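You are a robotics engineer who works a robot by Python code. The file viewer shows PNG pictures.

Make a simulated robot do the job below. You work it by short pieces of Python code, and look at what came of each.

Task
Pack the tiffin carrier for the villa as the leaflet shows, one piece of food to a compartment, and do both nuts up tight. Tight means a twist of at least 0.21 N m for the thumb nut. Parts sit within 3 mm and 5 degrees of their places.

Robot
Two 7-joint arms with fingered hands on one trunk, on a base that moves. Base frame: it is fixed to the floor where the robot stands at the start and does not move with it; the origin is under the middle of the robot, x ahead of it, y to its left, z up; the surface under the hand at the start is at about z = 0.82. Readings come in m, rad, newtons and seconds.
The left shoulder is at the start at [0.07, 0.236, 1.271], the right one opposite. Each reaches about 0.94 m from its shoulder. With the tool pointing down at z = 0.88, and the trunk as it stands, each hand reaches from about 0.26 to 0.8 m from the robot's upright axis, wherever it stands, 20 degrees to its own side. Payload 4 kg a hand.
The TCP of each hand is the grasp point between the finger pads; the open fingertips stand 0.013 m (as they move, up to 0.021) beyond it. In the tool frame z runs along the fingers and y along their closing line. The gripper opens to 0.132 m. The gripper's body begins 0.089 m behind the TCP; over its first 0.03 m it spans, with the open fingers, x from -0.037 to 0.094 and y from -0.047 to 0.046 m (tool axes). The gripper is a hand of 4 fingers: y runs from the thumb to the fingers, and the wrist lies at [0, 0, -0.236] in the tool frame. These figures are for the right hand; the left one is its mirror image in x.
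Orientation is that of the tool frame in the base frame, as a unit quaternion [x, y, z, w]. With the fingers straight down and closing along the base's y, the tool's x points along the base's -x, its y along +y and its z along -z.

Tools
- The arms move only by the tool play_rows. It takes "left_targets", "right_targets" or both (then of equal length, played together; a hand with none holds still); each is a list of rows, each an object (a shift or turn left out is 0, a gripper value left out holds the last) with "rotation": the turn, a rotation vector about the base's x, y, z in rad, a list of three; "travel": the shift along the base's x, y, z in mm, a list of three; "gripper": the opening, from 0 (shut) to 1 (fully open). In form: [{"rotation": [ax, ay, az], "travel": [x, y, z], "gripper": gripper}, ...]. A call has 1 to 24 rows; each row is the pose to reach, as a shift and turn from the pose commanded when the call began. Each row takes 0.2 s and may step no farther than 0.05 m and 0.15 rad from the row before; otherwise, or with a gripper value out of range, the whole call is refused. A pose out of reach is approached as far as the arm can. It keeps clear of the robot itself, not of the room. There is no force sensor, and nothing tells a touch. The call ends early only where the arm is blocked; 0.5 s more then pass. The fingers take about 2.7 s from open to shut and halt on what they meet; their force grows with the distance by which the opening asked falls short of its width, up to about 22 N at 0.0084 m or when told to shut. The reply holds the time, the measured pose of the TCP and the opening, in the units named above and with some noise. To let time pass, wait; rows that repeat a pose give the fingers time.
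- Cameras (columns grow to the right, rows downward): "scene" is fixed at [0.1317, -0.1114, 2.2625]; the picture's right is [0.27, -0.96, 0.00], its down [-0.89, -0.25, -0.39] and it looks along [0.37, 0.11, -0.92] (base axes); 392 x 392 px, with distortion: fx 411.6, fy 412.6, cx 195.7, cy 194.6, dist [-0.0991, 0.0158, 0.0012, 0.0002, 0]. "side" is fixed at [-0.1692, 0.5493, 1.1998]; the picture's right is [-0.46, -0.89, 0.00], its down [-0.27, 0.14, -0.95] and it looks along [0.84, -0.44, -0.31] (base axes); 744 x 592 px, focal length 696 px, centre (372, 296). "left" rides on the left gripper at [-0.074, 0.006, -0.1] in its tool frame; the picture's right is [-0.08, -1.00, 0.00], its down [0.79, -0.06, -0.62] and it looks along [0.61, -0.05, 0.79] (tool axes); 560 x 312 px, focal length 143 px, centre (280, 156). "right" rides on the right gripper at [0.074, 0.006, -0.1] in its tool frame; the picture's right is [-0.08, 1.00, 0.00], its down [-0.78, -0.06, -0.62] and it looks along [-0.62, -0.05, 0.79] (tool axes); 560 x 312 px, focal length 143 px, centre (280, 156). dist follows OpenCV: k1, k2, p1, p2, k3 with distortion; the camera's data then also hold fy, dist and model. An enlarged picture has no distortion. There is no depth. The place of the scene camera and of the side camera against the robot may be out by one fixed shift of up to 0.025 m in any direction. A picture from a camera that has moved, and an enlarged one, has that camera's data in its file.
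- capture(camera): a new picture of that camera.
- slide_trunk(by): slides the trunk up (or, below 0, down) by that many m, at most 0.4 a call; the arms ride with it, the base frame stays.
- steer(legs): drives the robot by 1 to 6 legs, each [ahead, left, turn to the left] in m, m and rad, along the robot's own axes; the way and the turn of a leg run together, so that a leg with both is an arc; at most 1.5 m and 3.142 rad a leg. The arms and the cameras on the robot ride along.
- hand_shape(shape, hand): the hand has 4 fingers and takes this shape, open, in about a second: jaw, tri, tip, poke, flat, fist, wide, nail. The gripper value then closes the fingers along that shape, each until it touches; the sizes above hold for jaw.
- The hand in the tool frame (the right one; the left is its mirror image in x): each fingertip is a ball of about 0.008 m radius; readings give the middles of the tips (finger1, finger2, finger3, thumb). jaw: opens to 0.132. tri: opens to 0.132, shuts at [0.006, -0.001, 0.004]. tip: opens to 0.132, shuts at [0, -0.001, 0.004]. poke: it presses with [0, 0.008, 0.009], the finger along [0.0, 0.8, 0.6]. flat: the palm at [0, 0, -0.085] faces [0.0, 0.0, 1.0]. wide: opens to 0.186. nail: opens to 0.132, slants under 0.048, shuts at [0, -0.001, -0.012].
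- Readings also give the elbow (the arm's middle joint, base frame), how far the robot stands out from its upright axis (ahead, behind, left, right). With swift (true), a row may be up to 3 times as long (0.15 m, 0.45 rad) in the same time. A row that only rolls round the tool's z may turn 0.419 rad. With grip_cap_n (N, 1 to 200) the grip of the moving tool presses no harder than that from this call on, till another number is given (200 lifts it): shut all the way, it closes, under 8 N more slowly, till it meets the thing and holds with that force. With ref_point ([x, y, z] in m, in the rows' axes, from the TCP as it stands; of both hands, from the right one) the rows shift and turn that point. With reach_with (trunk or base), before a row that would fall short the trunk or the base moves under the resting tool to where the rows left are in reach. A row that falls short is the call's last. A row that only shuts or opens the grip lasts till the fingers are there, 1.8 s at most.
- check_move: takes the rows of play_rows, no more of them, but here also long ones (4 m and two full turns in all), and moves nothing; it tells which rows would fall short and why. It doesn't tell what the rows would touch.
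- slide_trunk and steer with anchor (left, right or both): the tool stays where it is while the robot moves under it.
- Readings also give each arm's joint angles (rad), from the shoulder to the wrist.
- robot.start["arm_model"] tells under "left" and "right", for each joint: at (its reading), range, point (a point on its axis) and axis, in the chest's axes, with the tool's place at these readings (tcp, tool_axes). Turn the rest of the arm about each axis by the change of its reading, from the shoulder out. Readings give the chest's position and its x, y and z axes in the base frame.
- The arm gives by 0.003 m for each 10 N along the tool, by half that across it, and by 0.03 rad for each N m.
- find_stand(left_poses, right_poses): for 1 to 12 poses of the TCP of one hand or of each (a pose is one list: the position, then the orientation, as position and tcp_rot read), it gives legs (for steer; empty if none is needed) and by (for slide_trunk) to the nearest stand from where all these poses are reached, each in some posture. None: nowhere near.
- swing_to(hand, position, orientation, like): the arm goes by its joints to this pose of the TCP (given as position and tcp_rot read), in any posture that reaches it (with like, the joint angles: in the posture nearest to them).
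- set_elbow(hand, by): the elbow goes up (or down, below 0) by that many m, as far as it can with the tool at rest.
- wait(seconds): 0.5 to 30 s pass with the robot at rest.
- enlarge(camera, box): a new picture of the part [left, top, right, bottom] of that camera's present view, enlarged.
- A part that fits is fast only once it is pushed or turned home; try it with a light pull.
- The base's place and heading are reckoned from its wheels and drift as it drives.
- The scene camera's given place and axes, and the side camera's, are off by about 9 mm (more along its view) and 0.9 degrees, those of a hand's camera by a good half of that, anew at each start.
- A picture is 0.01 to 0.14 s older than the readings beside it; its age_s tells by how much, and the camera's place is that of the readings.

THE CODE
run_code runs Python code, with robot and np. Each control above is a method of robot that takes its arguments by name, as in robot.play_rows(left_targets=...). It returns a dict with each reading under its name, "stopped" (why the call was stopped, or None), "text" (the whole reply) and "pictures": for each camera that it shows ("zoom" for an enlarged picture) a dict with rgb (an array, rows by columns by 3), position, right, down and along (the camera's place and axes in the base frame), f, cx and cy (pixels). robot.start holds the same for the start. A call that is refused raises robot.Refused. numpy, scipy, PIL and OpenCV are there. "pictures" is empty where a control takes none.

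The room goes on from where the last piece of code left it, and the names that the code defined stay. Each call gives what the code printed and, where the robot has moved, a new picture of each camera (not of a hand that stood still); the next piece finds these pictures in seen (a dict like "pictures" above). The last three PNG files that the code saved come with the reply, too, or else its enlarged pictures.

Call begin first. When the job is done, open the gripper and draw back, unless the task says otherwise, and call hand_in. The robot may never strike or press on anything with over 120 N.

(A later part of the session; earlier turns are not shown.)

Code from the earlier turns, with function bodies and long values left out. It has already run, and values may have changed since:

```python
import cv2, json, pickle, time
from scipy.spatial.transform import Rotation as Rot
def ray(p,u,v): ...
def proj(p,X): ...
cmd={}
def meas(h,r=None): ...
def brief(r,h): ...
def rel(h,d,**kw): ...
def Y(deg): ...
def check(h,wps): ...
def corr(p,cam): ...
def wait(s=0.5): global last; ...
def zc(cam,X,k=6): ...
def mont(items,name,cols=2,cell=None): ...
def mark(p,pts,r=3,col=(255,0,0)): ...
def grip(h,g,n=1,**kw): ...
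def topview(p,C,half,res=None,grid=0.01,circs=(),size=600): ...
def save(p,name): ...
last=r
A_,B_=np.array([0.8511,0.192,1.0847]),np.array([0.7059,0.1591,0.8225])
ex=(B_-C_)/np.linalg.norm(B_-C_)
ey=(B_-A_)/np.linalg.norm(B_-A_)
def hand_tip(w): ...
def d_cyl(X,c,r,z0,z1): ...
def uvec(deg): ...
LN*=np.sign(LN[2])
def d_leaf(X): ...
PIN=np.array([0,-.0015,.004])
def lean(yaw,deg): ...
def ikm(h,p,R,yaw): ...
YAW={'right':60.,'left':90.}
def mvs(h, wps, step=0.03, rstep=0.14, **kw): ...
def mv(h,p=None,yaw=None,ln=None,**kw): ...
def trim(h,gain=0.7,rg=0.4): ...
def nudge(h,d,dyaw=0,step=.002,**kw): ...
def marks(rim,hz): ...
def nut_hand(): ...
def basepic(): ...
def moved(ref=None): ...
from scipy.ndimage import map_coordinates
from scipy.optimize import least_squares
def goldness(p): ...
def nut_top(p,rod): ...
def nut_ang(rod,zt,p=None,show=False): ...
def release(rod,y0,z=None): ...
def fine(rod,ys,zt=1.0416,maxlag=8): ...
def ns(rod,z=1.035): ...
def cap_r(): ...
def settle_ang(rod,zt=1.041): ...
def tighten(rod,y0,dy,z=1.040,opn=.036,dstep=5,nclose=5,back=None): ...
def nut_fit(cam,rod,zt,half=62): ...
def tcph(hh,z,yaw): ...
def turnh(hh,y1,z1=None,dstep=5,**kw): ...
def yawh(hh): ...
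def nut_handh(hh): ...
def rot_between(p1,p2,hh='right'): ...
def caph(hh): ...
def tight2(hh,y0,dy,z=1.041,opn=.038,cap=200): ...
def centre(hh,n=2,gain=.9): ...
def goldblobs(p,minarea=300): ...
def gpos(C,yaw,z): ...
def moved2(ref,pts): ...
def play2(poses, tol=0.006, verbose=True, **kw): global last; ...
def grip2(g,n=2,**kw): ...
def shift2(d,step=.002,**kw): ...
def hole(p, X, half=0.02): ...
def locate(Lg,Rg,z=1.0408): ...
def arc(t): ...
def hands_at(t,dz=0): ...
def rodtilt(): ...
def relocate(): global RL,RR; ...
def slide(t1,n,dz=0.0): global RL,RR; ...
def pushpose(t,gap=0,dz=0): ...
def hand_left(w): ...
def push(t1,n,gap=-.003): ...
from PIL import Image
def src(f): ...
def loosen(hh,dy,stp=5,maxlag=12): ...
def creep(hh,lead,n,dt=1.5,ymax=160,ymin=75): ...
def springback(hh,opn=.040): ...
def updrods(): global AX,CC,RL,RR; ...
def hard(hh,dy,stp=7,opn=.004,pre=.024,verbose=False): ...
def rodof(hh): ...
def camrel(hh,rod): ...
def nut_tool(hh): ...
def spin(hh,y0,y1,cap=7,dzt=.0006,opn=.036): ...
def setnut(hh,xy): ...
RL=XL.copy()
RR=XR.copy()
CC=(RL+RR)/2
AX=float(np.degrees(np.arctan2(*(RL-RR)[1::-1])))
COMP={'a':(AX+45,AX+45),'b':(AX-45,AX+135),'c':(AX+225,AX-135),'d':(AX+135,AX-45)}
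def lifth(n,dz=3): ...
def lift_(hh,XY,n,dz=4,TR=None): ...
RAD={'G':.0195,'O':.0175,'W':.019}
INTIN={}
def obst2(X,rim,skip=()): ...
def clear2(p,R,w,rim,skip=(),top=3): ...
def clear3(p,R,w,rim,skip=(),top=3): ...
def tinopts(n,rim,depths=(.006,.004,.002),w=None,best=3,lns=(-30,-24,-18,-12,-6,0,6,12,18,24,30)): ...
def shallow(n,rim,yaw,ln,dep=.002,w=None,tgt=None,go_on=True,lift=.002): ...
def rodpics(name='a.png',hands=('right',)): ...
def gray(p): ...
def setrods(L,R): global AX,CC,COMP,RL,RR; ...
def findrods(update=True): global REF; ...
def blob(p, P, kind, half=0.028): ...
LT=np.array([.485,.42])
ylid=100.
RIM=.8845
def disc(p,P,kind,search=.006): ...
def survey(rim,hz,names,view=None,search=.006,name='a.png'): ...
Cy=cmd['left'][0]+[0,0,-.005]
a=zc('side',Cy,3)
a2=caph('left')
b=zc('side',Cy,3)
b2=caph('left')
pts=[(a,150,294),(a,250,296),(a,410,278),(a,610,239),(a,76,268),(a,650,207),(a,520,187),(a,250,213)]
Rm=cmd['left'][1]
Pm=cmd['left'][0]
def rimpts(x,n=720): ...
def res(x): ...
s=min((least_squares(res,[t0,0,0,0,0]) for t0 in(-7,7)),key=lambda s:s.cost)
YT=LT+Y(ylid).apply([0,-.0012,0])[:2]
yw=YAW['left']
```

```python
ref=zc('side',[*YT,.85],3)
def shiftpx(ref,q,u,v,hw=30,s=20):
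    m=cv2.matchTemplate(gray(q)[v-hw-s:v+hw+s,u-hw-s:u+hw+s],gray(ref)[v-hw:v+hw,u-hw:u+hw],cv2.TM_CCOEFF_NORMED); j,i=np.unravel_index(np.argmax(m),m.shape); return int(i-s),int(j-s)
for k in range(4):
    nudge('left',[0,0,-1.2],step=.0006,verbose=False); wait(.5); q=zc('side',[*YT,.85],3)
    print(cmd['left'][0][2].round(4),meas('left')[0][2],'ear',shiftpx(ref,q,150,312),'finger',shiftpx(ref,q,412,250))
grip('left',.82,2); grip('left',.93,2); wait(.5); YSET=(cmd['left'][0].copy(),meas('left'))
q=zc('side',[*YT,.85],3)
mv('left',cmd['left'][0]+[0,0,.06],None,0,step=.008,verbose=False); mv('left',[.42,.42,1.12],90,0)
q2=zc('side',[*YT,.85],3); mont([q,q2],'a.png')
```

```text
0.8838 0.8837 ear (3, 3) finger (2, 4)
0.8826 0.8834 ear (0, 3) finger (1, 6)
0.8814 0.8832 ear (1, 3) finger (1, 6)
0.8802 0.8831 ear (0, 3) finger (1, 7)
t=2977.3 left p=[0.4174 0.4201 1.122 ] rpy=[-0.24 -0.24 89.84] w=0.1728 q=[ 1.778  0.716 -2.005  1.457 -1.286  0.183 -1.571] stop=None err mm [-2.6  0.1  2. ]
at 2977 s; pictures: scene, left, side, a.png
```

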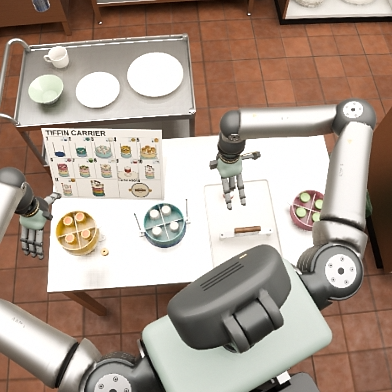

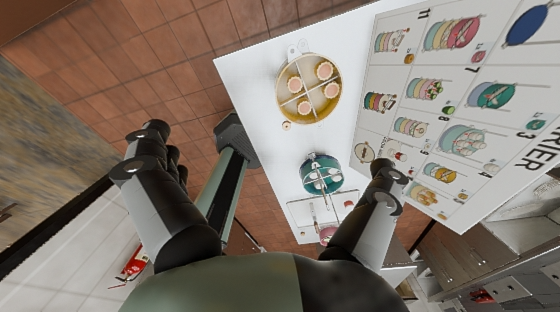

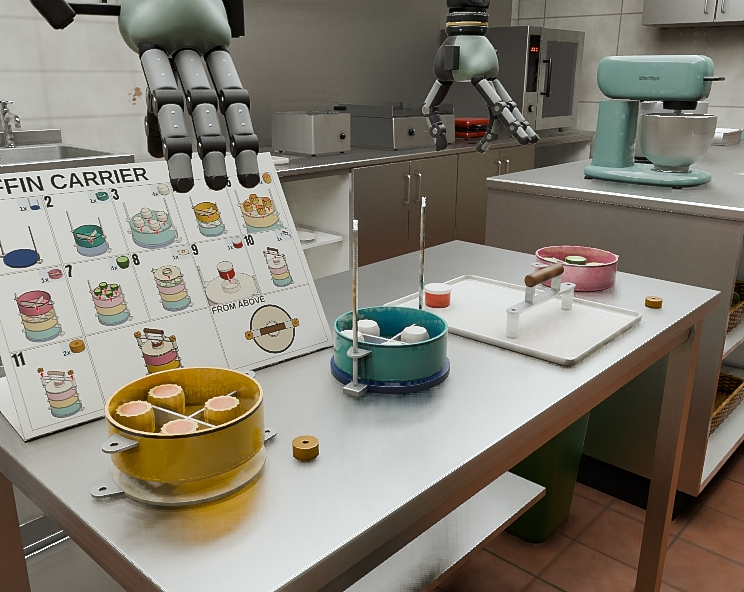

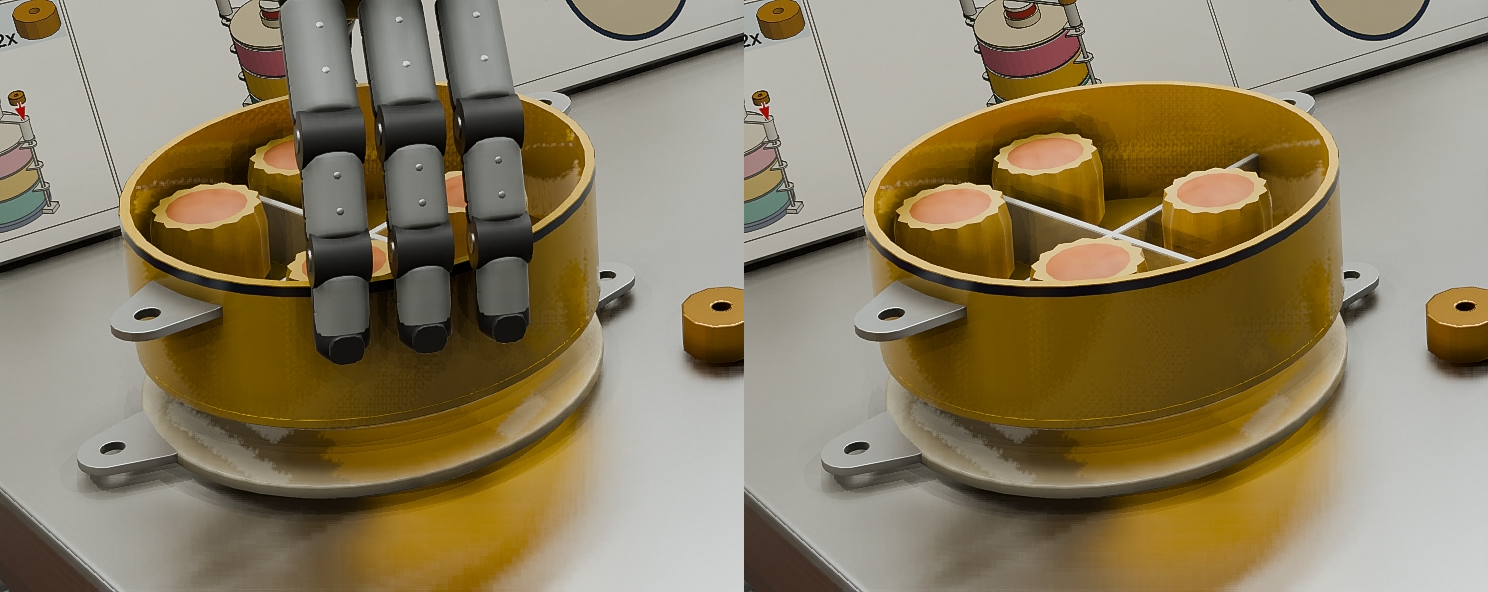

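```python
def pathclear(p,R,w,rim,z1=1.085):
    act,S_=hand_tip(w); A=np.vstack([act,S_]); out=[]
    for z in np.arange(p[2],z1,.004):
        X=np.r_[p[:2],z]+R.apply(A[:,:3]); out.append(min((d_cyl(X,RL,.003,.82,1.04)-A[:,3]).min(),(d_cyl(X,RR,.003,.82,1.04)-A[:,3]).min(),(d_leaf(X)-A[:,3]).min()))
    return round(float(min(out))*1000,1)
def shallow(n,rim,yaw,ln,dep=.002,w=None,tgt=None,lift=.002,wmin=None,hop=0):
    h='right'; P=INTIN[n].copy(); w=w or 2*RAD[n[0]]+.006; R=lean(yaw,ln); p=P-[0,0,dep]-R.apply(PIN)
    tgt=marks(rim,0)[n[1]] if tgt is None else tgt; d=np.r_[(tgt-P)[:2],0]
    pc=(pathclear(p,R,w,rim),pathclear(p+d,R,w,rim)); print(n,'path',pc,'start',clear3(p,R,w,rim,(n,),2),'end',clear3(p+d,R,w,rim,(n,),2)); assert min(pc)>2.5
    grip(h,w/.132,1,grip_cap_n=4); zs=1.085
    mv(h,np.r_[p[:2],zs],yaw,ln,verbose=False)
    trim(h); mv(h,np.r_[p[:2],rim+.022],verbose=False,step=.015)
    trim(h,.5); mv(h,p+[0,0,.012],verbose=False,step=.008); wait(.5)
    trim(h,.5); mv(h,p,step=.002,tol=.006); wait(.5)
    pics=[zc('right',P,3.5)]
    grip(h,.2,3,grip_cap_n=4); wd=last['right_grip_width']; print('held',wd)
    if wd>(wmin or 2*RAD[n[0]]-.008):
        mv(h,p+[0,0,lift],verbose=False); mv(h,p+d+[0,0,lift],step=.002,verbose=False)
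        if hop: mv(h,p+d+[0,0,hop],step=.003,verbose=False); wait(.5); mv(h,p+d+[0,0,lift],step=.003,verbose=False)
        mv(h,p+d+[0,0,.0003],verbose=False); wait(.5)
        print('moved, w',last['right_grip_width']); INTIN[n]=P+d
    pics.append(zc('right',INTIN[n],3.5))
    grip(h,w/.132,2)
    rel(h,[0,0,.03],step=.006,verbose=False); pics.append(zc('right',INTIN[n],3.5)); mv(h,np.r_[cmd[h][0][:2],zs],verbose=False); print(moved())
    return pics
pics=shallow('Wa',RIM,145,0,dep=.0045,w=.042)
pics+=shallow('Wd',RIM,100,0,dep=.0045,w=.042)
mont(pics,'b.png',3)
mv('right',[.72,-.06,1.10],AX,0,verbose=False); findrods()
survey(RIM,.0125,list(INTIN),search=.008)
```

```text
Wa path (4.2, 10.4) start [(-0.5, 'wall'), (0.2, 'div90')] end [(-9.0, 'wall'), (-1.5, 'div90')]
t=2986.5 right p=[0.5653 0.1431 0.8721] rpy=[  0.14  -0.07 144.72] w=0.0426 q=[ 1.318 -0.035 -2.19   1.1   -0.915  0.028 -0.569] stop=None err mm [0.8 1.3 0.6]
held 0.0311
moved, w 0.029
[(-15, 15, 0.4), (15, 9, 0.96)]
Wd path (6.0, 10.5) start [(-0.7, 'wall'), (0.5, 'div90')] end [(-9.0, 'wall'), (-1.6, 'div90')]
t=3005.3 right p=[0.5989 0.0864 0.8721] rpy=[ -0.07   0.09 100.23] w=0.0423 q=[ 1.33   0.173 -2.126  1.306 -0.937 -0.084  0.159] stop=None err mm [ 0.2 -0.3  0.6]
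held 0.0319
moved, w 0.0302
[(-15, 15, 0.4), (15, 9, 0.96)]
match [0.95, 0.98, 0.98, 0.97] z 1.0402 1.0401 res 0.15 0.12
RL [0.541  0.1931] RR [0.6454 0.0516] len 175.88 AX 126.44 CC [0.5932 0.1224] off [-8.1 -1.8]
Wc off [[9.4, 20.5], [9.1, 18.0]] r [np.float64(14.9), np.float64(15.0)] q [np.float64(0.97), np.float64(0.97)] tri [ 9.5 19.5 -1. ]
Wb off [[17.4, 3.4], [16.3, 4.1]] r [np.float64(17.3), np.float64(15.0)] q [np.float64(0.78), np.float64(0.96)] tri [17.5  4.7 -3.8]
Wa off [[5.7, 9.8], [5.0, 7.4]] r [np.float64(15.0), np.float64(15.1)] q [np.float64(0.9), np.float64(0.94)] tri [ 5.4  8.8 -1.5]
Wd off [[8.9, 3.7], [8.5, 1.2]] r [np.float64(14.9), np.float64(15.1)] q [np.float64(0.92), np.float64(0.96)] tri [ 9.1  2.7 -3. ]
at 3028 s; pictures: scene, right, side, b.png, a.png
```

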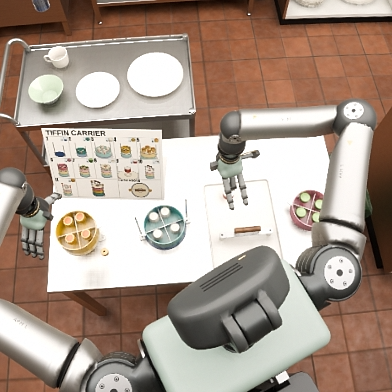

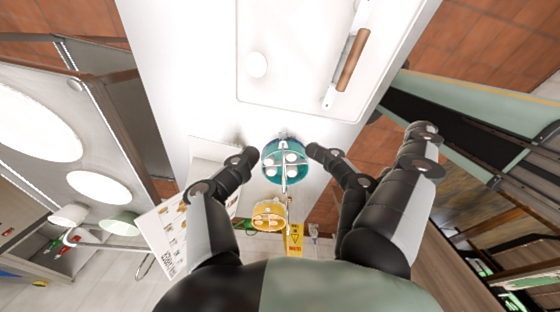

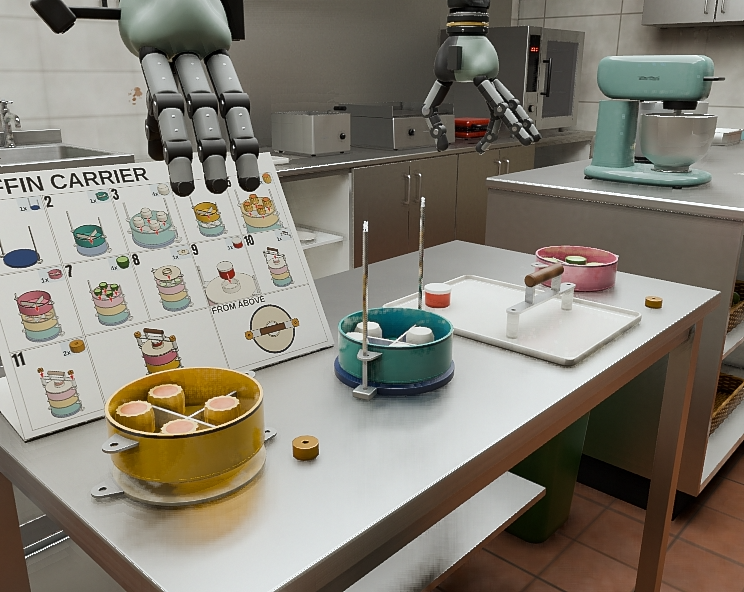

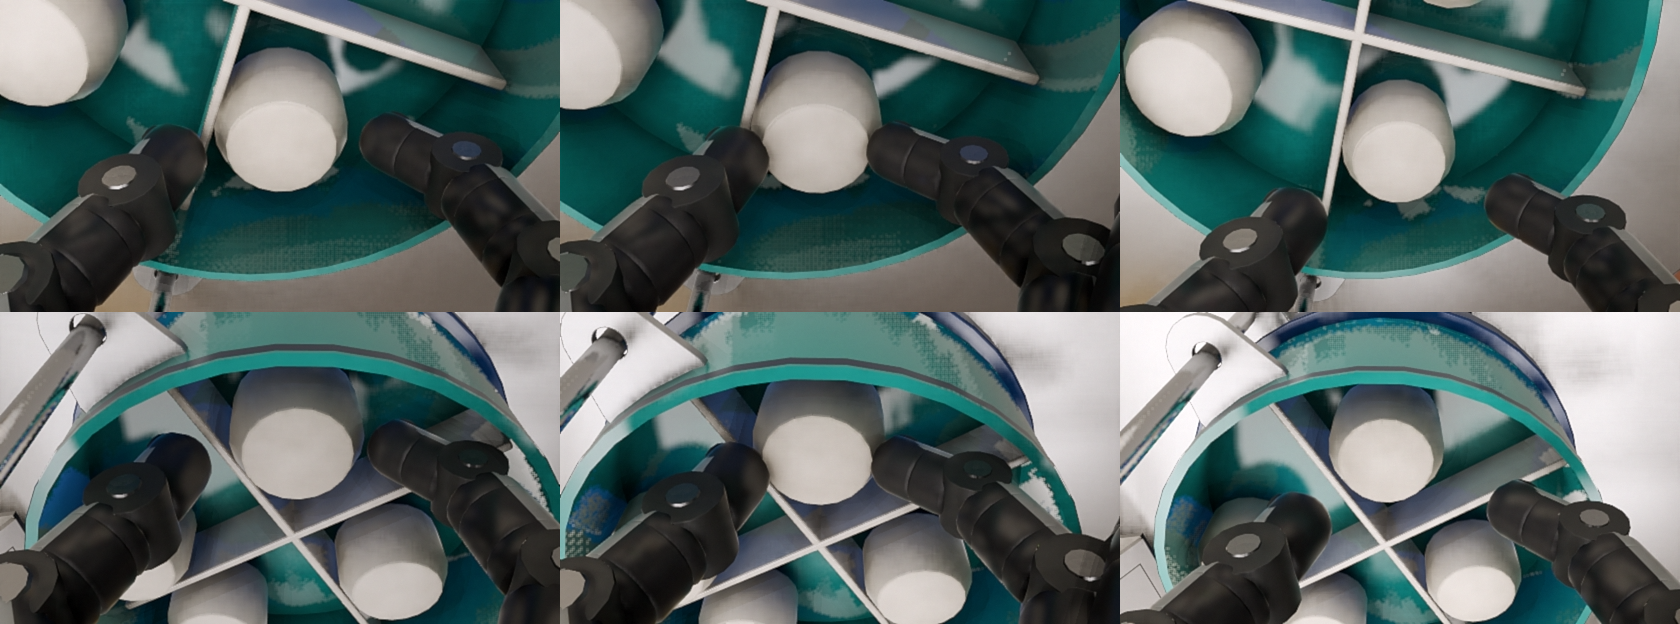

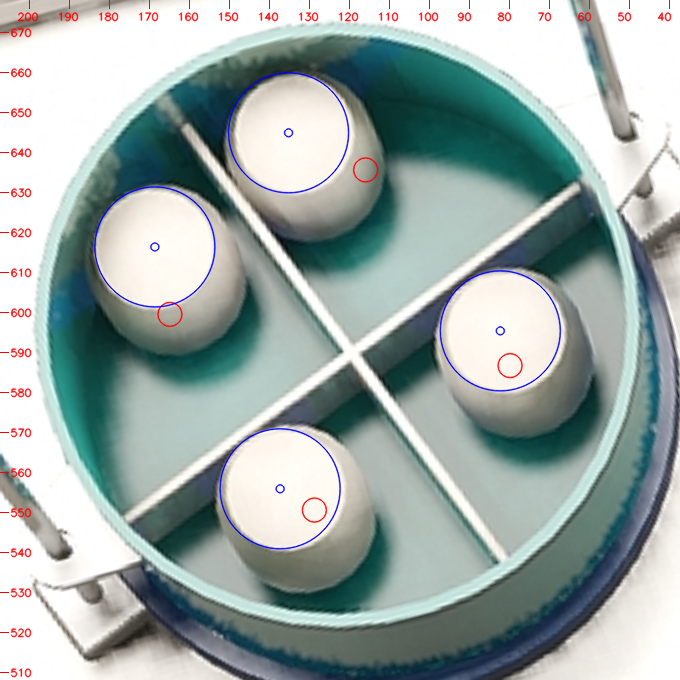

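```python
def cl_pose(n,P,rim,yaw,ln,dep,w):
    R=lean(yaw,ln); p=P-[0,0,dep]-R.apply(PIN); tips=p+R.apply([[0,w/2+.0067,.005],[0,-w/2-.0097,.003]])
    if np.hypot(*(tips-CC)[:,:2].T).max()>.07: return (-99,'out')
    return clear3(p,R,w,rim,(n,),1)[0]
def plan(n,rim,dep,wo,wc,tgt=None,lift=.002,lns=(-24,-18,-12,-6,0,6,12,18,24),top=2):
    P=INTIN[n]; tgt=np.r_[(marks(rim,0)[n[1]] if tgt is None else tgt)[:2],P[2]]; out=[]
    ang=np.degrees(np.arctan2(*(tgt-CC)[1::-1]))
    for base in (ang%180-180,ang%180,ang%180+180):
        ys=[y for y in np.arange(round(base)-45,round(base)+46,5) if -35<=y<=275]
        if not -35<=base<=275: continue
        for ln in lns:
            S_={y:min(cl_pose(n,P,rim,y,ln,dep,wo),cl_pose(n,P,rim,y,ln,dep,wc)) for y in ys}
            E_={y:min(cl_pose(n,tgt,rim,y,ln,dep,wo),cl_pose(n,tgt,rim,y,ln,dep,wc)) for y in ys if abs(y-base)<=15}
            y1=max(S_,key=lambda y:S_[y][0]-.01*abs(y-base)); y2=max(E_,key=lambda y:E_[y][0]-.01*abs(y-y1))
            mid=min(cl_pose(n,P+(tgt-P)*t+[0,0,lift],rim,y1+(y2-y1)*t,ln,dep,wc) for t in(.25,.5,.75))
            pc=min(pathclear(Q-[0,0,dep]-lean(y,ln).apply(PIN),lean(y,ln),wo,rim) for Q,y in((P,y1),(tgt,y2)))
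            out.append((min(S_[y1][0],E_[y2][0],mid[0],pc-3)-.02*abs(ln),int(y1),int(y2),ln,S_[y1],mid,E_[y2],pc))
    out.sort(key=lambda t:-t[0])
    for o in out[:top]: print(n,dep,np.round(o[0],1),o[1:])
    return out[0]
INTIN['Wb']=disc(zc('scene',INTIN['Wb']),INTIN['Wb'],'W')[0]+[0,.001,0]
for n in INTIN:
    for dep in (.005,.003): plan(n,RIM,dep,.040,.031)
```

```text
Wc 0.005 -5.3 (11, -9, -18, (-4.9, 'Wb'), (-2.0, 'Wb'), (1.9, 'div0'), 10.3)
Wc 0.005 -5.9 (16, -4, 0, (-5.9, 'Wb'), (-2.4, 'Wb'), (0.8, 'div0'), 0.9)
Wc 0.003 -4.5 (186, 181, 0, (-4.5, 'wall'), (-0.6, 'wall'), (-3.7, 'wall'), 0.9)
Wc 0.003 -5.1 (11, -9, -18, (-4.7, 'wall'), (-0.9, 'wall'), (3.3, 'div0'), 10.3)
Wb 0.005 -5.8 (246, 261, 6, (-5.7, 'wall'), (-2.5, 'Wc'), (-0.3, 'Wc'), 6.3)
Wb 0.005 -6.0 (251, 271, 24, (-5.5, 'wall'), (-2.5, 'wall'), (0.0, 'wall'), 11.3)
Wb 0.003 -4.9 (246, 266, 12, (-4.7, 'Wc'), (-1.6, 'wall'), (0.9, 'wall'), 6.1)
Wb 0.003 -5.4 (246, 266, 18, (-5.0, 'Wc'), (-1.8, 'Wc'), (1.6, 'Wc'), 7.4)
Wa 0.005 -1.7 (181, 171, -6, (-1.6, 'wall'), (2.6, 'div90'), (1.9, 'wall'), 5.5)
Wa 0.005 -2.2 (176, 176, 0, (-2.2, 'div90'), (1.7, 'RL'), (0.8, 'div0'), 0.9)
Wa 0.003 -0.3 (176, 171, 0, (-0.3, 'div90'), (3.5, 'div90'), (1.0, 'wall'), 4.4)
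Wa 0.003 -0.4 (176, 171, -6, (-0.3, 'div90'), (3.4, 'div90'), (2.1, 'wall'), 8.1)
Wd 0.005 -1.5 (71, 81, 6, (-1.4, 'wall'), (3.0, 'wall'), (1.8, 'div0'), 4.1)
Wd 0.005 -1.8 (76, 81, 0, (-1.8, 'div90'), (2.5, 'div90'), (1.0, 'wall'), 3.2)
Wd 0.003 0.0 (76, 81, 0, (0.0, 'div90'), (3.4, 'RR'), (1.5, 'wall'), 3.2)
Wd 0.003 -0.1 (76, 81, 6, (0.0, 'div90'), (4.0, 'div90'), (2.6, 'wall'), 8.8)
at 3028 s; pictures: 7099_zoom.png
```

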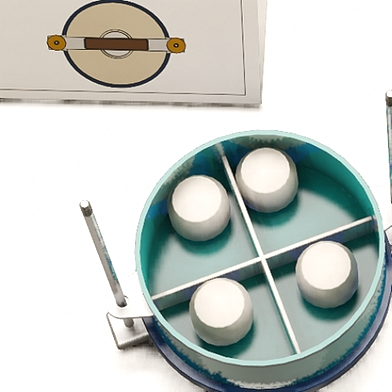

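```python
def movefood(n,rim,y1,y2,ln,dep,wo,wmin,tgt=None,lift=.002,hop=0,off=(0,0,0)):
    h='right'; P=INTIN[n].copy(); R1=lean(y1,ln); R2=lean(y2,ln); off=np.array(off,float)
    tgt=np.r_[(marks(rim,0)[n[1]] if tgt is None else tgt)[:2],P[2]]
    pose=lambda Q,y: Q-[0,0,dep]-lean(y,ln).apply(PIN+off)
    p1=pose(P,y1); p2=pose(tgt,y2); pc=(pathclear(p1,R1,wo,rim),pathclear(p2,R2,wo,rim)); assert min(pc)>2.5,pc
    grip(h,wo/.132,1,grip_cap_n=4); zs=1.085
    mv(h,np.r_[p1[:2],zs],y1,ln,verbose=False)
    trim(h); mv(h,np.r_[p1[:2],rim+.022],verbose=False,step=.015)
    trim(h,.5); mv(h,p1+[0,0,.012],verbose=False,step=.008); wait(.5)
    trim(h,.5); mv(h,p1,step=.002,tol=.006,verbose=False); wait(.5); e=(meas(h)[0]-p1)*1000
    pics=[zc('right',P,3.5)]
    grip(h,.18,3,grip_cap_n=4); wd=last['right_grip_width']; print(n,'err',np.round(e,1),'held',wd,moved())
    if wd>wmin:
        mv(h,p1+[0,0,lift],verbose=False); k=max(2,int(np.ceil(np.linalg.norm(tgt-P)/.002)),int(abs(y2-y1)/3))
        mvs(h,[(pose(P+(tgt-P)*i/k,y1+(y2-y1)*i/k)+[0,0,lift],y1+(y2-y1)*i/k,None) for i in range(1,k+1)],verbose=False)
        if hop: mv(h,p2+[0,0,hop],step=.003,verbose=False); wait(.5); mv(h,p2+[0,0,lift],step=.003,verbose=False)
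        mv(h,p2+[0,0,.0003],verbose=False); wait(.5)
        print('  moved, w',last['right_grip_width']); INTIN[n]=tgt
    pics.append(zc('right',INTIN[n],3.5))
    grip(h,wo/.132,2)
    rel(h,[0,0,.03],step=.006,verbose=False); pics.append(zc('right',INTIN[n],3.5)); mv(h,np.r_[cmd[h][0][:2],zs],verbose=False); print('  carrier',moved())
    return pics
def quick(rim,hz,search=.008,name='a.png'):
    mv('right',[.72,-.06,1.10],AX,0,verbose=False); wait(.5); C0=CC.copy(); A0=AX; findrods()
    M=marks(rim,hz)
    for n in INTIN:
        g=CC+Rot.from_euler('z',AX-A0,degrees=True).apply(INTIN[n]-C0); X,r_,q=disc(zc('scene',g),g,n[0],search); INTIN[n]=X+SCB
        print(n,'off',np.round((INTIN[n]-M[n[1]])[:2]*1000,1),'r',round(r_*1000,1),'q',round(q,2))
    C=np.r_[CC[:2],rim-hz]; circ=[(M[k],.003) for k in M]+[(INTIN[n],.0007,(0,0,255)) for n in INTIN]+[(INTIN[n],.015,(0,0,255)) for n in INTIN]
    save(topview(zc('scene',C,5),C,.085,size=680,circs=circ),name)
SCB=np.array([0,.001,0])
pics=movefood('Wa',RIM,176,171,-6,.004,.040,.026)
quick(RIM,.0125)
pics+=movefood('Wd',RIM,76,81,6,.004,.040,.026)
quick(RIM,.0125)
mont(pics,'b.png',3)
RAD['W']=.0155
for n in ('Wb','Wc'):
    for dep in (.002,.0): plan(n,RIM,dep,.036,.029,top=3)
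```

```text
Wa err [-0.2 -0.2  3.4] held 0.028 [(0, 0, 1.0), (0, 0, 1.0)]
  moved, w 0.0273
  carrier [(0, 0, 1.0), (-1, 0, 0.99)]
match [0.94, 0.98, 0.97, 0.98] z 1.0402 1.0401 res 0.21 0.17
RL [0.541  0.1931] RR [0.6454 0.0517] len 175.83 AX 126.43 CC [0.5932 0.1224] off [-8.  -1.8]
Wc off [ 9.2 19.7] r 15.0 q 0.97
Wb off [16.3  5.7] r 15.0 q 0.96
Wa off [-1.2  0.9] r 15.0 q 0.95
Wd off [8.9 2.5] r 15.1 q 0.96
Wd err [-0.  -1.2  4.2] held 0.0269 [(0, 0, 1.0), (-15, 15, 0.85)]
  moved, w 0.0265
  carrier [(0, 0, 1.0), (0, 0, 1.0)]
match [0.94, 0.98, 0.97, 0.98] z 1.0402 1.0401 res 0.19 0.15
RL [0.541  0.1931] RR [0.6454 0.0517] len 175.82 AX 126.43 CC [0.5932 0.1224] off [-8.1 -1.8]
Wc off [ 9.1 19.8] r 15.0 q 0.97
Wb off [16.2  5.8] r 15.0 q 0.96
Wa off [-1.3  1. ] r 15.0 q 0.95
Wd off [ 1.4 -1.2] r 15.0 q 0.96
Wb 0.002 -3.3 (246, 266, 18, (-2.9, 'wall'), (-0.4, 'wall'), (2.6, 'wall'), 7.4)
Wb 0.002 -3.4 (241, 261, 0, (-3.4, 'wall'), (-0.7, 'wall'), (2.3, 'wall'), 5.0)
Wb 0.002 -3.6 (246, 266, 24, (-3.1, 'Wc'), (0.1, 'Wc'), (2.8, 'Wc'), 9.8)
Wb 0.0 -2.3 (246, 266, 24, (-1.8, 'wall'), (0.8, 'wall'), (3.5, 'wall'), 9.8)
Wb 0.0 -2.7 (241, 261, 6, (-2.6, 'Wc'), (0.9, 'wall'), (3.5, 'wall'), 7.8)
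Wb 0.0 -3.0 (241, 261, 0, (-3.0, 'wall'), (-0.1, 'wall'), (2.5, 'wall'), 5.0)
Wc 0.002 -3.3 (16, -9, -12, (-3.1, 'Wb'), (0.4, 'wall'), (3.9, 'wall'), 12.0)
Wc 0.002 -3.7 (186, 181, 0, (-3.7, 'wall'), (0.0, 'wall'), (-2.8, 'wall'), 1.0)
Wc 0.002 -3.7 (16, -4, -6, (-3.6, 'wall'), (0.1, 'wall'), (3.8, 'div0'), 6.6)
Wc 0.0 -2.4 (16, -4, -12, (-2.2, 'wall'), (1.5, 'wall'), (5.2, 'div0'), 12.0)
Wc 0.0 -2.7 (16, -4, -18, (-2.3, 'Wb'), (1.5, 'Wb'), (5.2, 'div0'), 10.2)
Wc 0.0 -3.0 (186, 181, 0, (-3.0, 'wall'), (0.6, 'wall'), (-2.5, 'wall'), 1.0)
at 3073 s; pictures: scene, side, a.png, b.png
```

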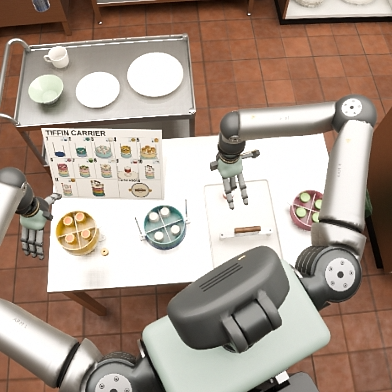

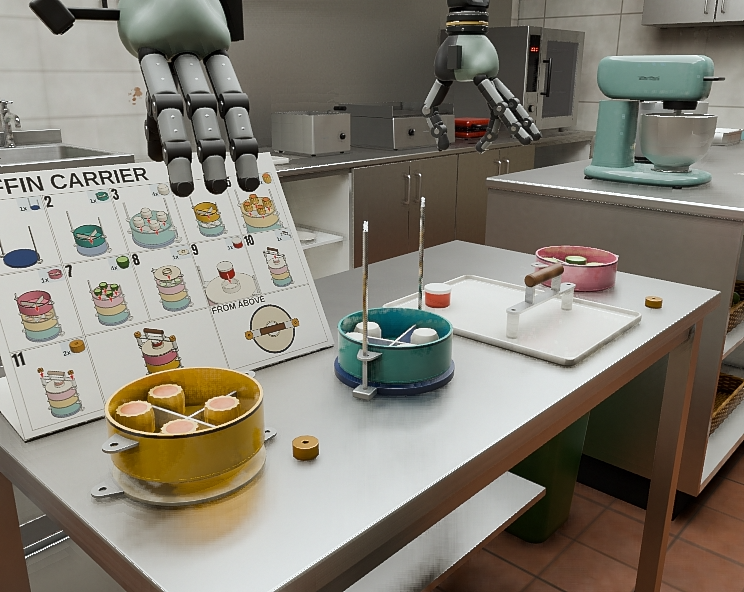

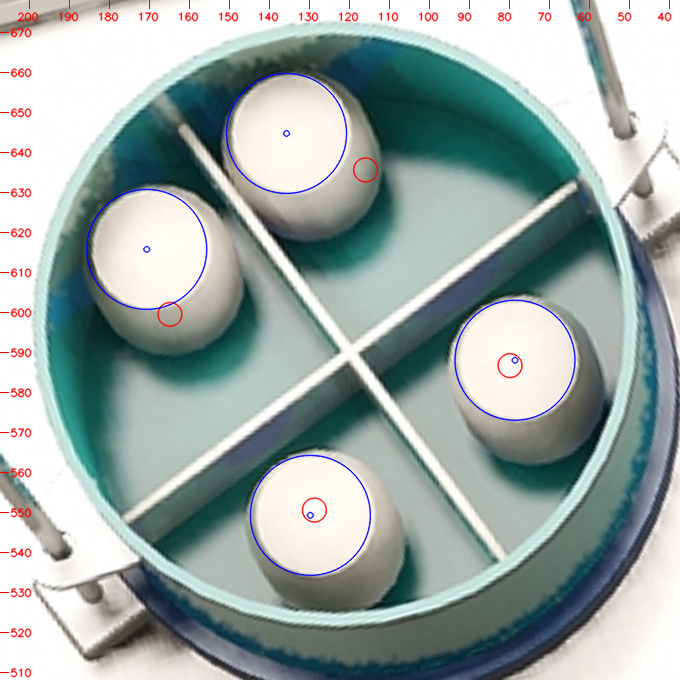

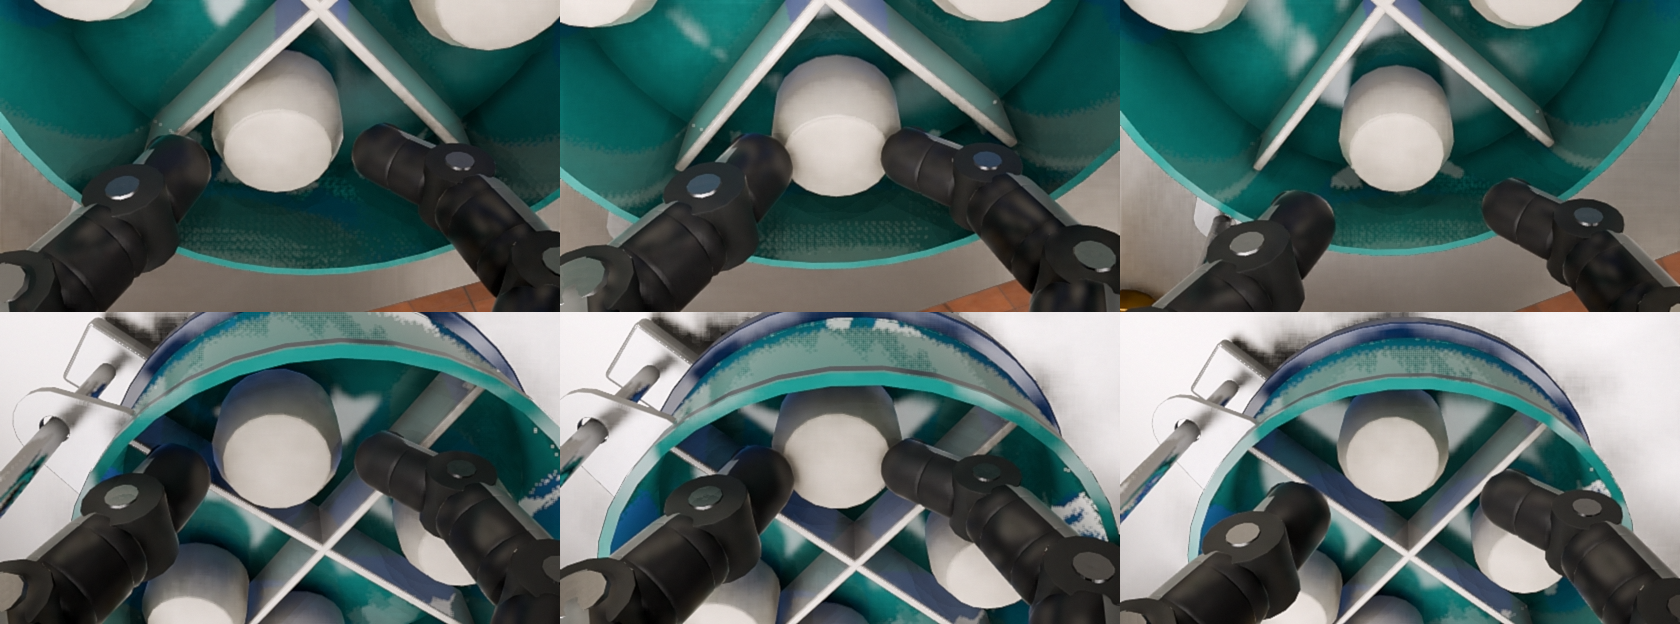

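```python
pics=movefood('Wc',RIM,16,-4,-12,.0005,.037,.022,off=(-.002,0,0),lift=.001)
quick(RIM,.0125,search=.012)
mont(pics,'b.png',3)
for dep in (.002,.0): plan('Wb',RIM,dep,.037,.029,top=3)
```

```text
Wc err [0.4 0.9 0.5] held 0.0273 [(0, 0, 1.0), (0, 0, 1.0)]
  moved, w 0.0256
  carrier [(0, 0, 1.0), (0, 0, 1.0)]
match [0.94, 0.97, 0.97, 0.97] z 1.0402 1.0401 res 0.21 0.17
RL [0.541  0.1931] RR [0.6454 0.0517] len 175.83 AX 126.43 CC [0.5932 0.1224] off [-8.  -1.8]
Wc off [0.9 0.4] r 14.9 q 0.97
Wb off [13.6  6.6] r 15.0 q 0.97
Wa off [-1.4  0.9] r 15.0 q 0.94
Wd off [ 1.3 -1.3] r 15.1 q 0.96
Wb 0.002 -0.6 (246, 261, 24, (-0.1, 'div0'), (2.8, 'wall'), (4.4, 'div0'), 7.6)
Wb 0.002 -1.2 (241, 261, 18, (-0.5, 'div0'), (3.9, 'div0'), (4.4, 'div0'), 2.2)
Wb 0.002 -1.5 (241, 261, 12, (-1.3, 'wall'), (2.8, 'RL'), (4.2, 'wall'), 2.7)
Wb 0.0 -0.1 (241, 261, 24, (1.4, 'div0'), (5.2, 'wall'), (5.9, 'div0'), 3.4)
Wb 0.0 -0.5 (241, 256, 12, (0.0, 'wall'), (2.2, 'RL'), (4.7, 'div0'), 2.7)
Wb 0.0 -1.2 (241, 261, 18, (0.8, 'wall'), (4.3, 'wall'), (5.3, 'wall'), 2.2)
at 3101 s; pictures: scene, right, side, a.png, b.png
```

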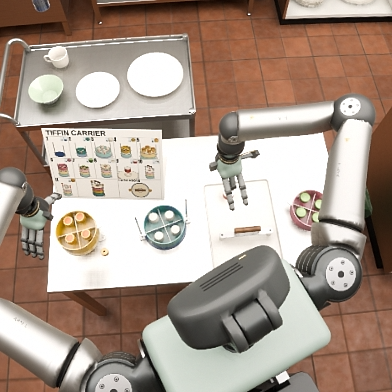

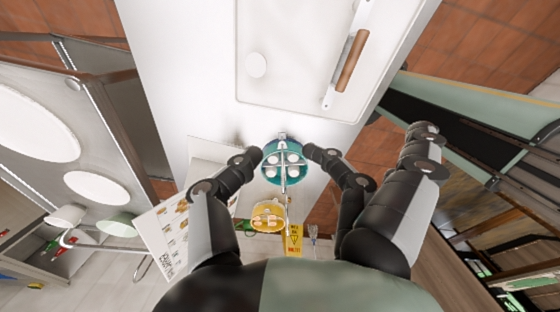

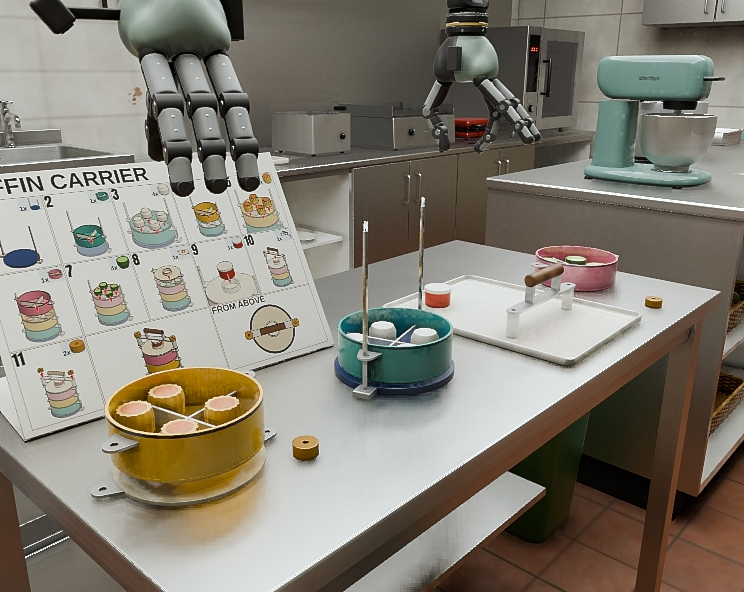

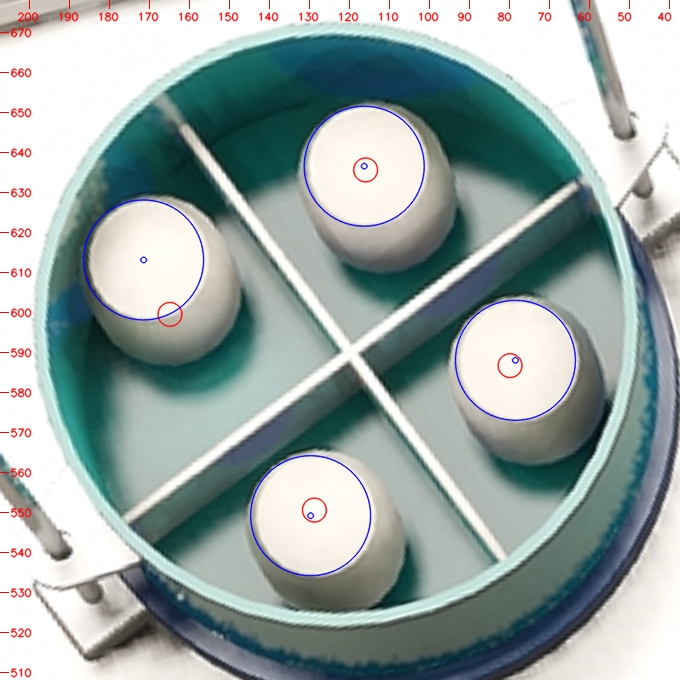

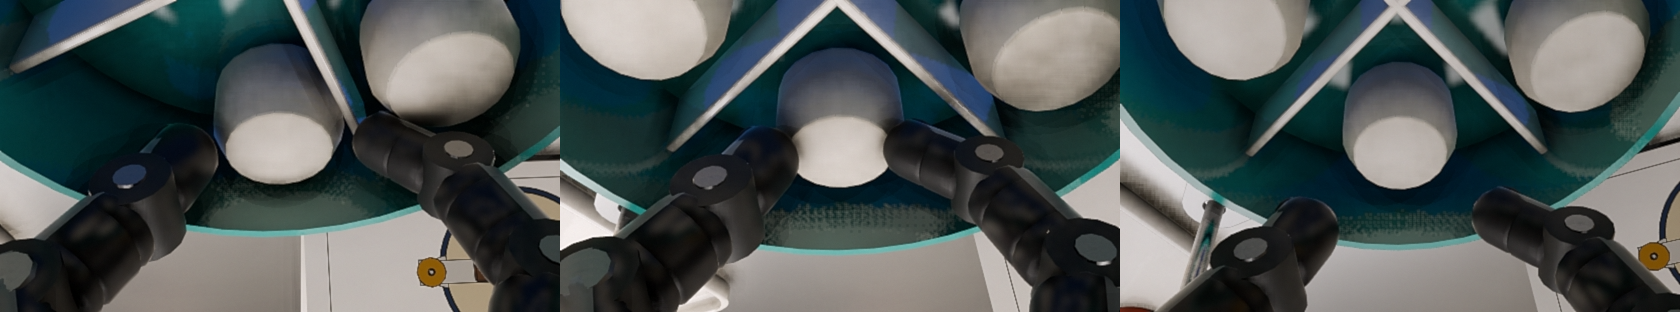

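```python
print(ikm('right',INTIN['Wb'],lean(246,22),246),ikm('right',np.r_[INTIN['Wb'][:2],1.085],lean(261,22),261))
pics=movefood('Wb',RIM,246,261,22,.001,.037,.022,off=(.001,0,0),lift=.001)
quick(RIM,.0125,search=.012)
mont(pics,'b.png',3)
```

```text
(np.float64(0.48), array([ 1.2405,  0.211 , -2.0586,  1.3144, -0.6395, -0.4185, -2.5265])) (np.float64(0.51), array([ 1.6828,  0.3761, -1.9751,  1.7425, -0.8925, -0.1959, -2.4919]))
Wb err [-1.4  0.   0.7] held 0.0289 [(0, 0, 1.0), (0, 0, 1.0)]
  moved, w 0.028
  carrier [(0, 0, 0.99), (0, 1, 1.0)]
match [0.94, 0.97, 0.96, 0.97] z 1.0402 1.0401 res 0.19 0.17
RL [0.541  0.1931] RR [0.6454 0.0517] len 175.86 AX 126.44 CC [0.5932 0.1224] off [-8.  -1.8]
Wc off [0.2 0.7] r 15.0 q 0.97
Wb off [1.2 0.7] r 15.1 q 0.95
Wa off [-2.2  1.6] r 15.0 q 0.95
Wd off [ 0.3 -0.8] r 15.0 q 0.96
at 3127 s; pictures: scene, side, a.png, b.png
```

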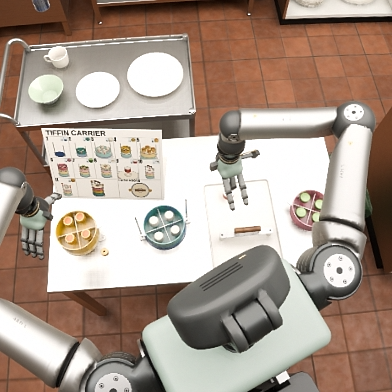

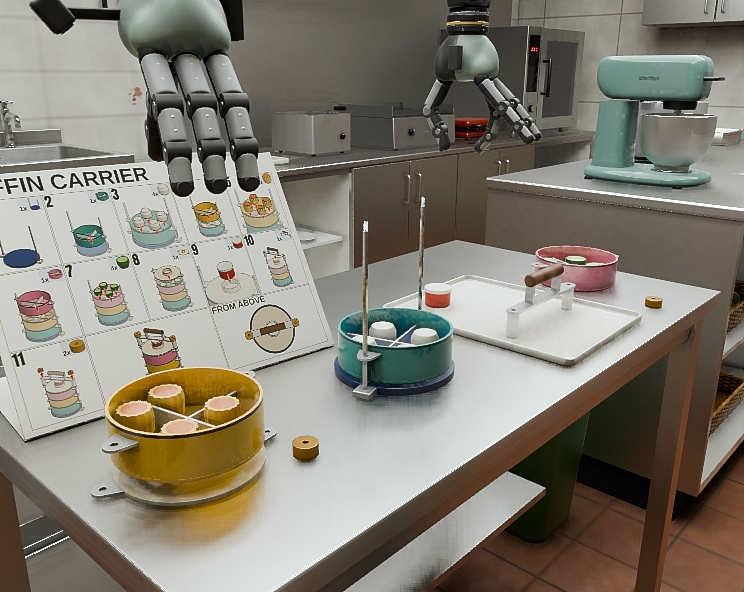

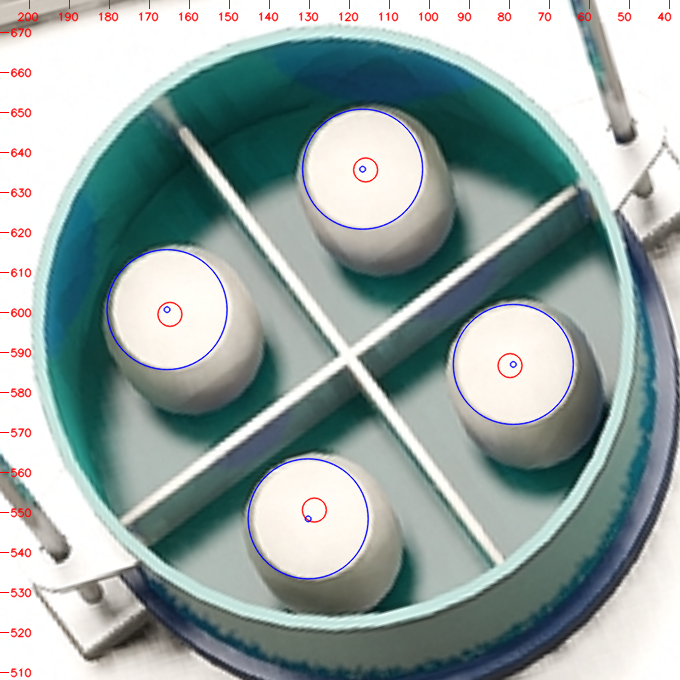

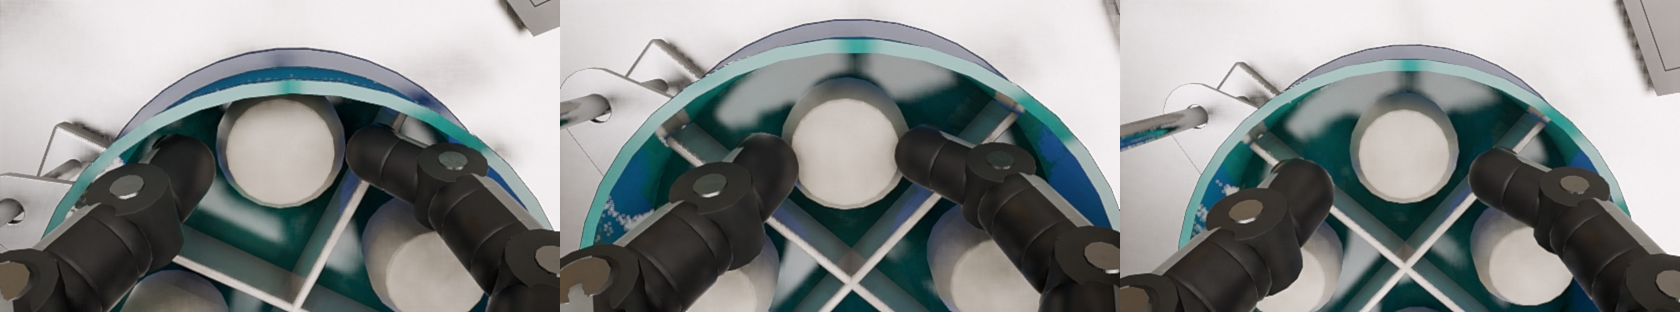

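```python
def rimfit(p,rim,C0=None):
    # centre of the tin from the inner edge of its bright top face
    C0=CC if C0 is None else C0; G=np.asarray(p['rgb']).astype(float).sum(2)/3; th=np.radians(np.arange(0,360,2.)); rs=np.arange(.068,.0795,.0001); P=[]
    for t in th:
        pts=np.c_[C0[0]+rs*np.cos(t),C0[1]+rs*np.sin(t),np.full(len(rs),rim)]; uv=proj(p,pts)
        if uv.min()<1 or uv[:,0].max()>G.shape[1]-1 or uv[:,1].max()>G.shape[0]-1: continue
        g=map_coordinates(G,[uv[:,1]-.5,uv[:,0]-.5],order=1); d=g[8:]-g[:-8]; k=np.argmax(d[:65])
        if d[k]>12: P.append(pts[k+4,:2])
    P=np.array(P); s=least_squares(lambda x:(np.hypot(*(P-x[:2]).T)-x[2])*1000,[C0[0],C0[1],.072],loss='cauchy',f_scale=.3,x_scale=.001)
    return np.r_[s.x[:2],rim],s.x[2],len(P),float(np.median(np.abs(s.fun)))
def precise(rim,hz,name='a.png'):
    C=np.r_[CC[:2],rim-hz]; views=[]
    mv('right',[*(CC[:2]-.081*uvec(AX+180)[:2]*.9),1.085],AX,0,verbose=False); wait(.7); views.append(zc('right',C,2.0 if rim>.92 else 2.4))
    mv('right',[.72,-.06,1.10],AX,0,verbose=False); wait(.5); views.append(zc('scene',C,5)); E={n:[] for n in INTIN}; ims=[]
    for p in views:
        Ct,r_,k,m=rimfit(p,rim); print('tin centre off',np.round((Ct-CC)[:2]*1000,2),'r',round(r_*1000,2),k,round(m,2)); circ=[]
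        for n in INTIN:
            X,rr,q=disc(p,INTIN[n],n[0],.005); e=(X-Ct)[:2]-.043*uvec(COMP[n[1]][0])[:2]; E[n].append(e); print('  ',n,np.round(e*1000,1),'r',round(rr*1000,1),round(q,2))
            circ+=[(Ct+.043*uvec(COMP[n[1]][0]),.003),(X,.0006,(0,0,255)),(X,rr,(0,0,255))]
        ims.append(topview(p,C,.085,size=680,circs=circ))
    mont(ims,name,2); return {n:np.mean(E[n],0) for n in E}
E=precise(RIM,.0125); print({n:np.round(E[n]*1000,1) for n in E})
```

```text
tin centre off [-1.88  0.23] r 71.7 139 0.12
   Wc [1.7 0.6] r 14.9 0.96
   Wb [2.8 0.3] r 15.0 0.94
   Wa [-0.6  1.2] r 15.0 0.91
   Wd [ 1.7 -0.8] r 14.9 0.95
tin centre off [-0.9  -0.42] r 71.65 180 0.13
   Wc [1.1 0.1] r 15.0 0.97
   Wb [ 2.  -0.1] r 15.0 0.96
   Wa [-1.2  1. ] r 15.0 0.94
   Wd [ 1.1 -1.5] r 15.1 0.95
{'Wc': array([1.4, 0.4]), 'Wb': array([2.4, 0.1]), 'Wa': array([-0.9,  1.1]), 'Wd': array([ 1.4, -1.1])}
at 3133 s; pictures: scene, side, a.png
```

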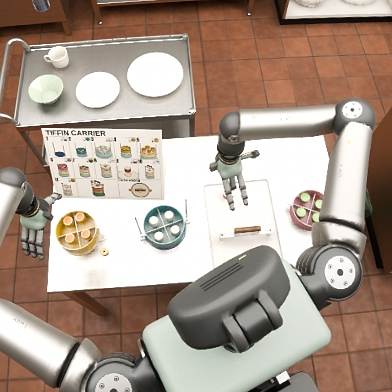

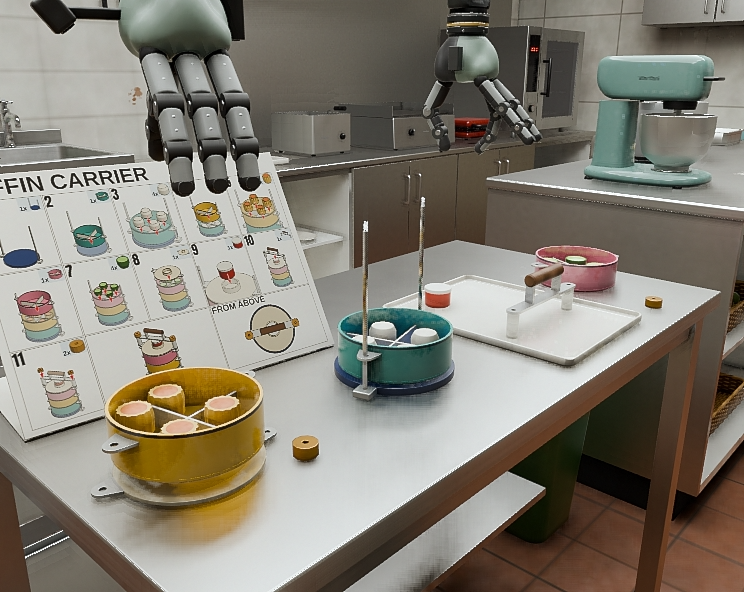

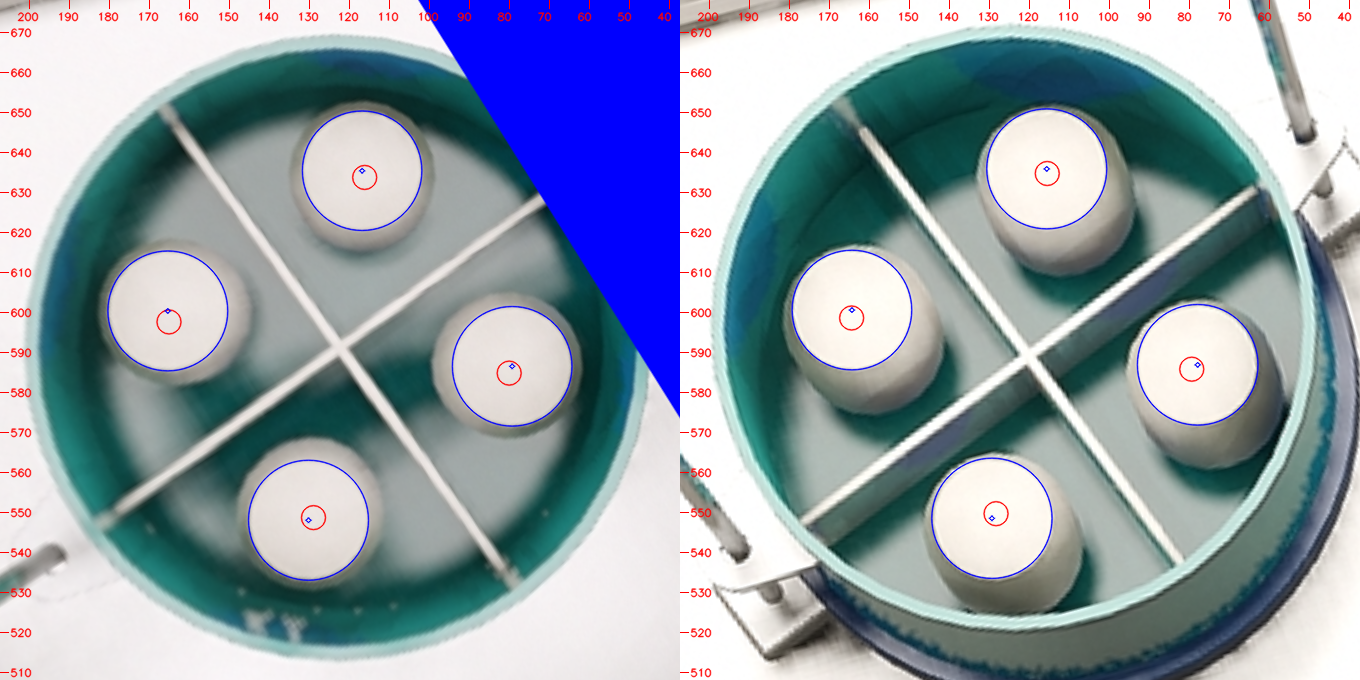

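```python
s0=corr(robot.capture(camera='side')['pictures']['side'],'side')
def onleaf(p,u,v):
    o,d=ray(p,u,v); X=o+d*((A_-o)@LN)/(d@LN); return np.array([(X-A_)@ex,(X-A_)@ey])
def panel(u,v,half=.04,res=.0001):
    c=onleaf(s0,u,v); X=A_+c[0]*ex+c[1]*ey; p=zc('side',X,6); n=int(2*half/res); g=(np.arange(n)+.5)*res-half
    P=X+g[None,:,None]*ex-g[:,None,None]*ey; uv=proj(p,P.reshape(-1,3)).reshape(n,n,2).astype(np.float32)-.5
    return cv2.remap(np.asarray(p['rgb']).astype('uint8'),uv[...,0],uv[...,1],cv2.INTER_CUBIC)
PAN={3:panel(152,222),5:panel(258,207),7:panel(109,295)}
for k,nm in zip(PAN,'abc'): Image.fromarray(PAN[k]).save(nm+'.png')
```

```text
at 3133 s; pictures: a.png, b.png, c.png
```

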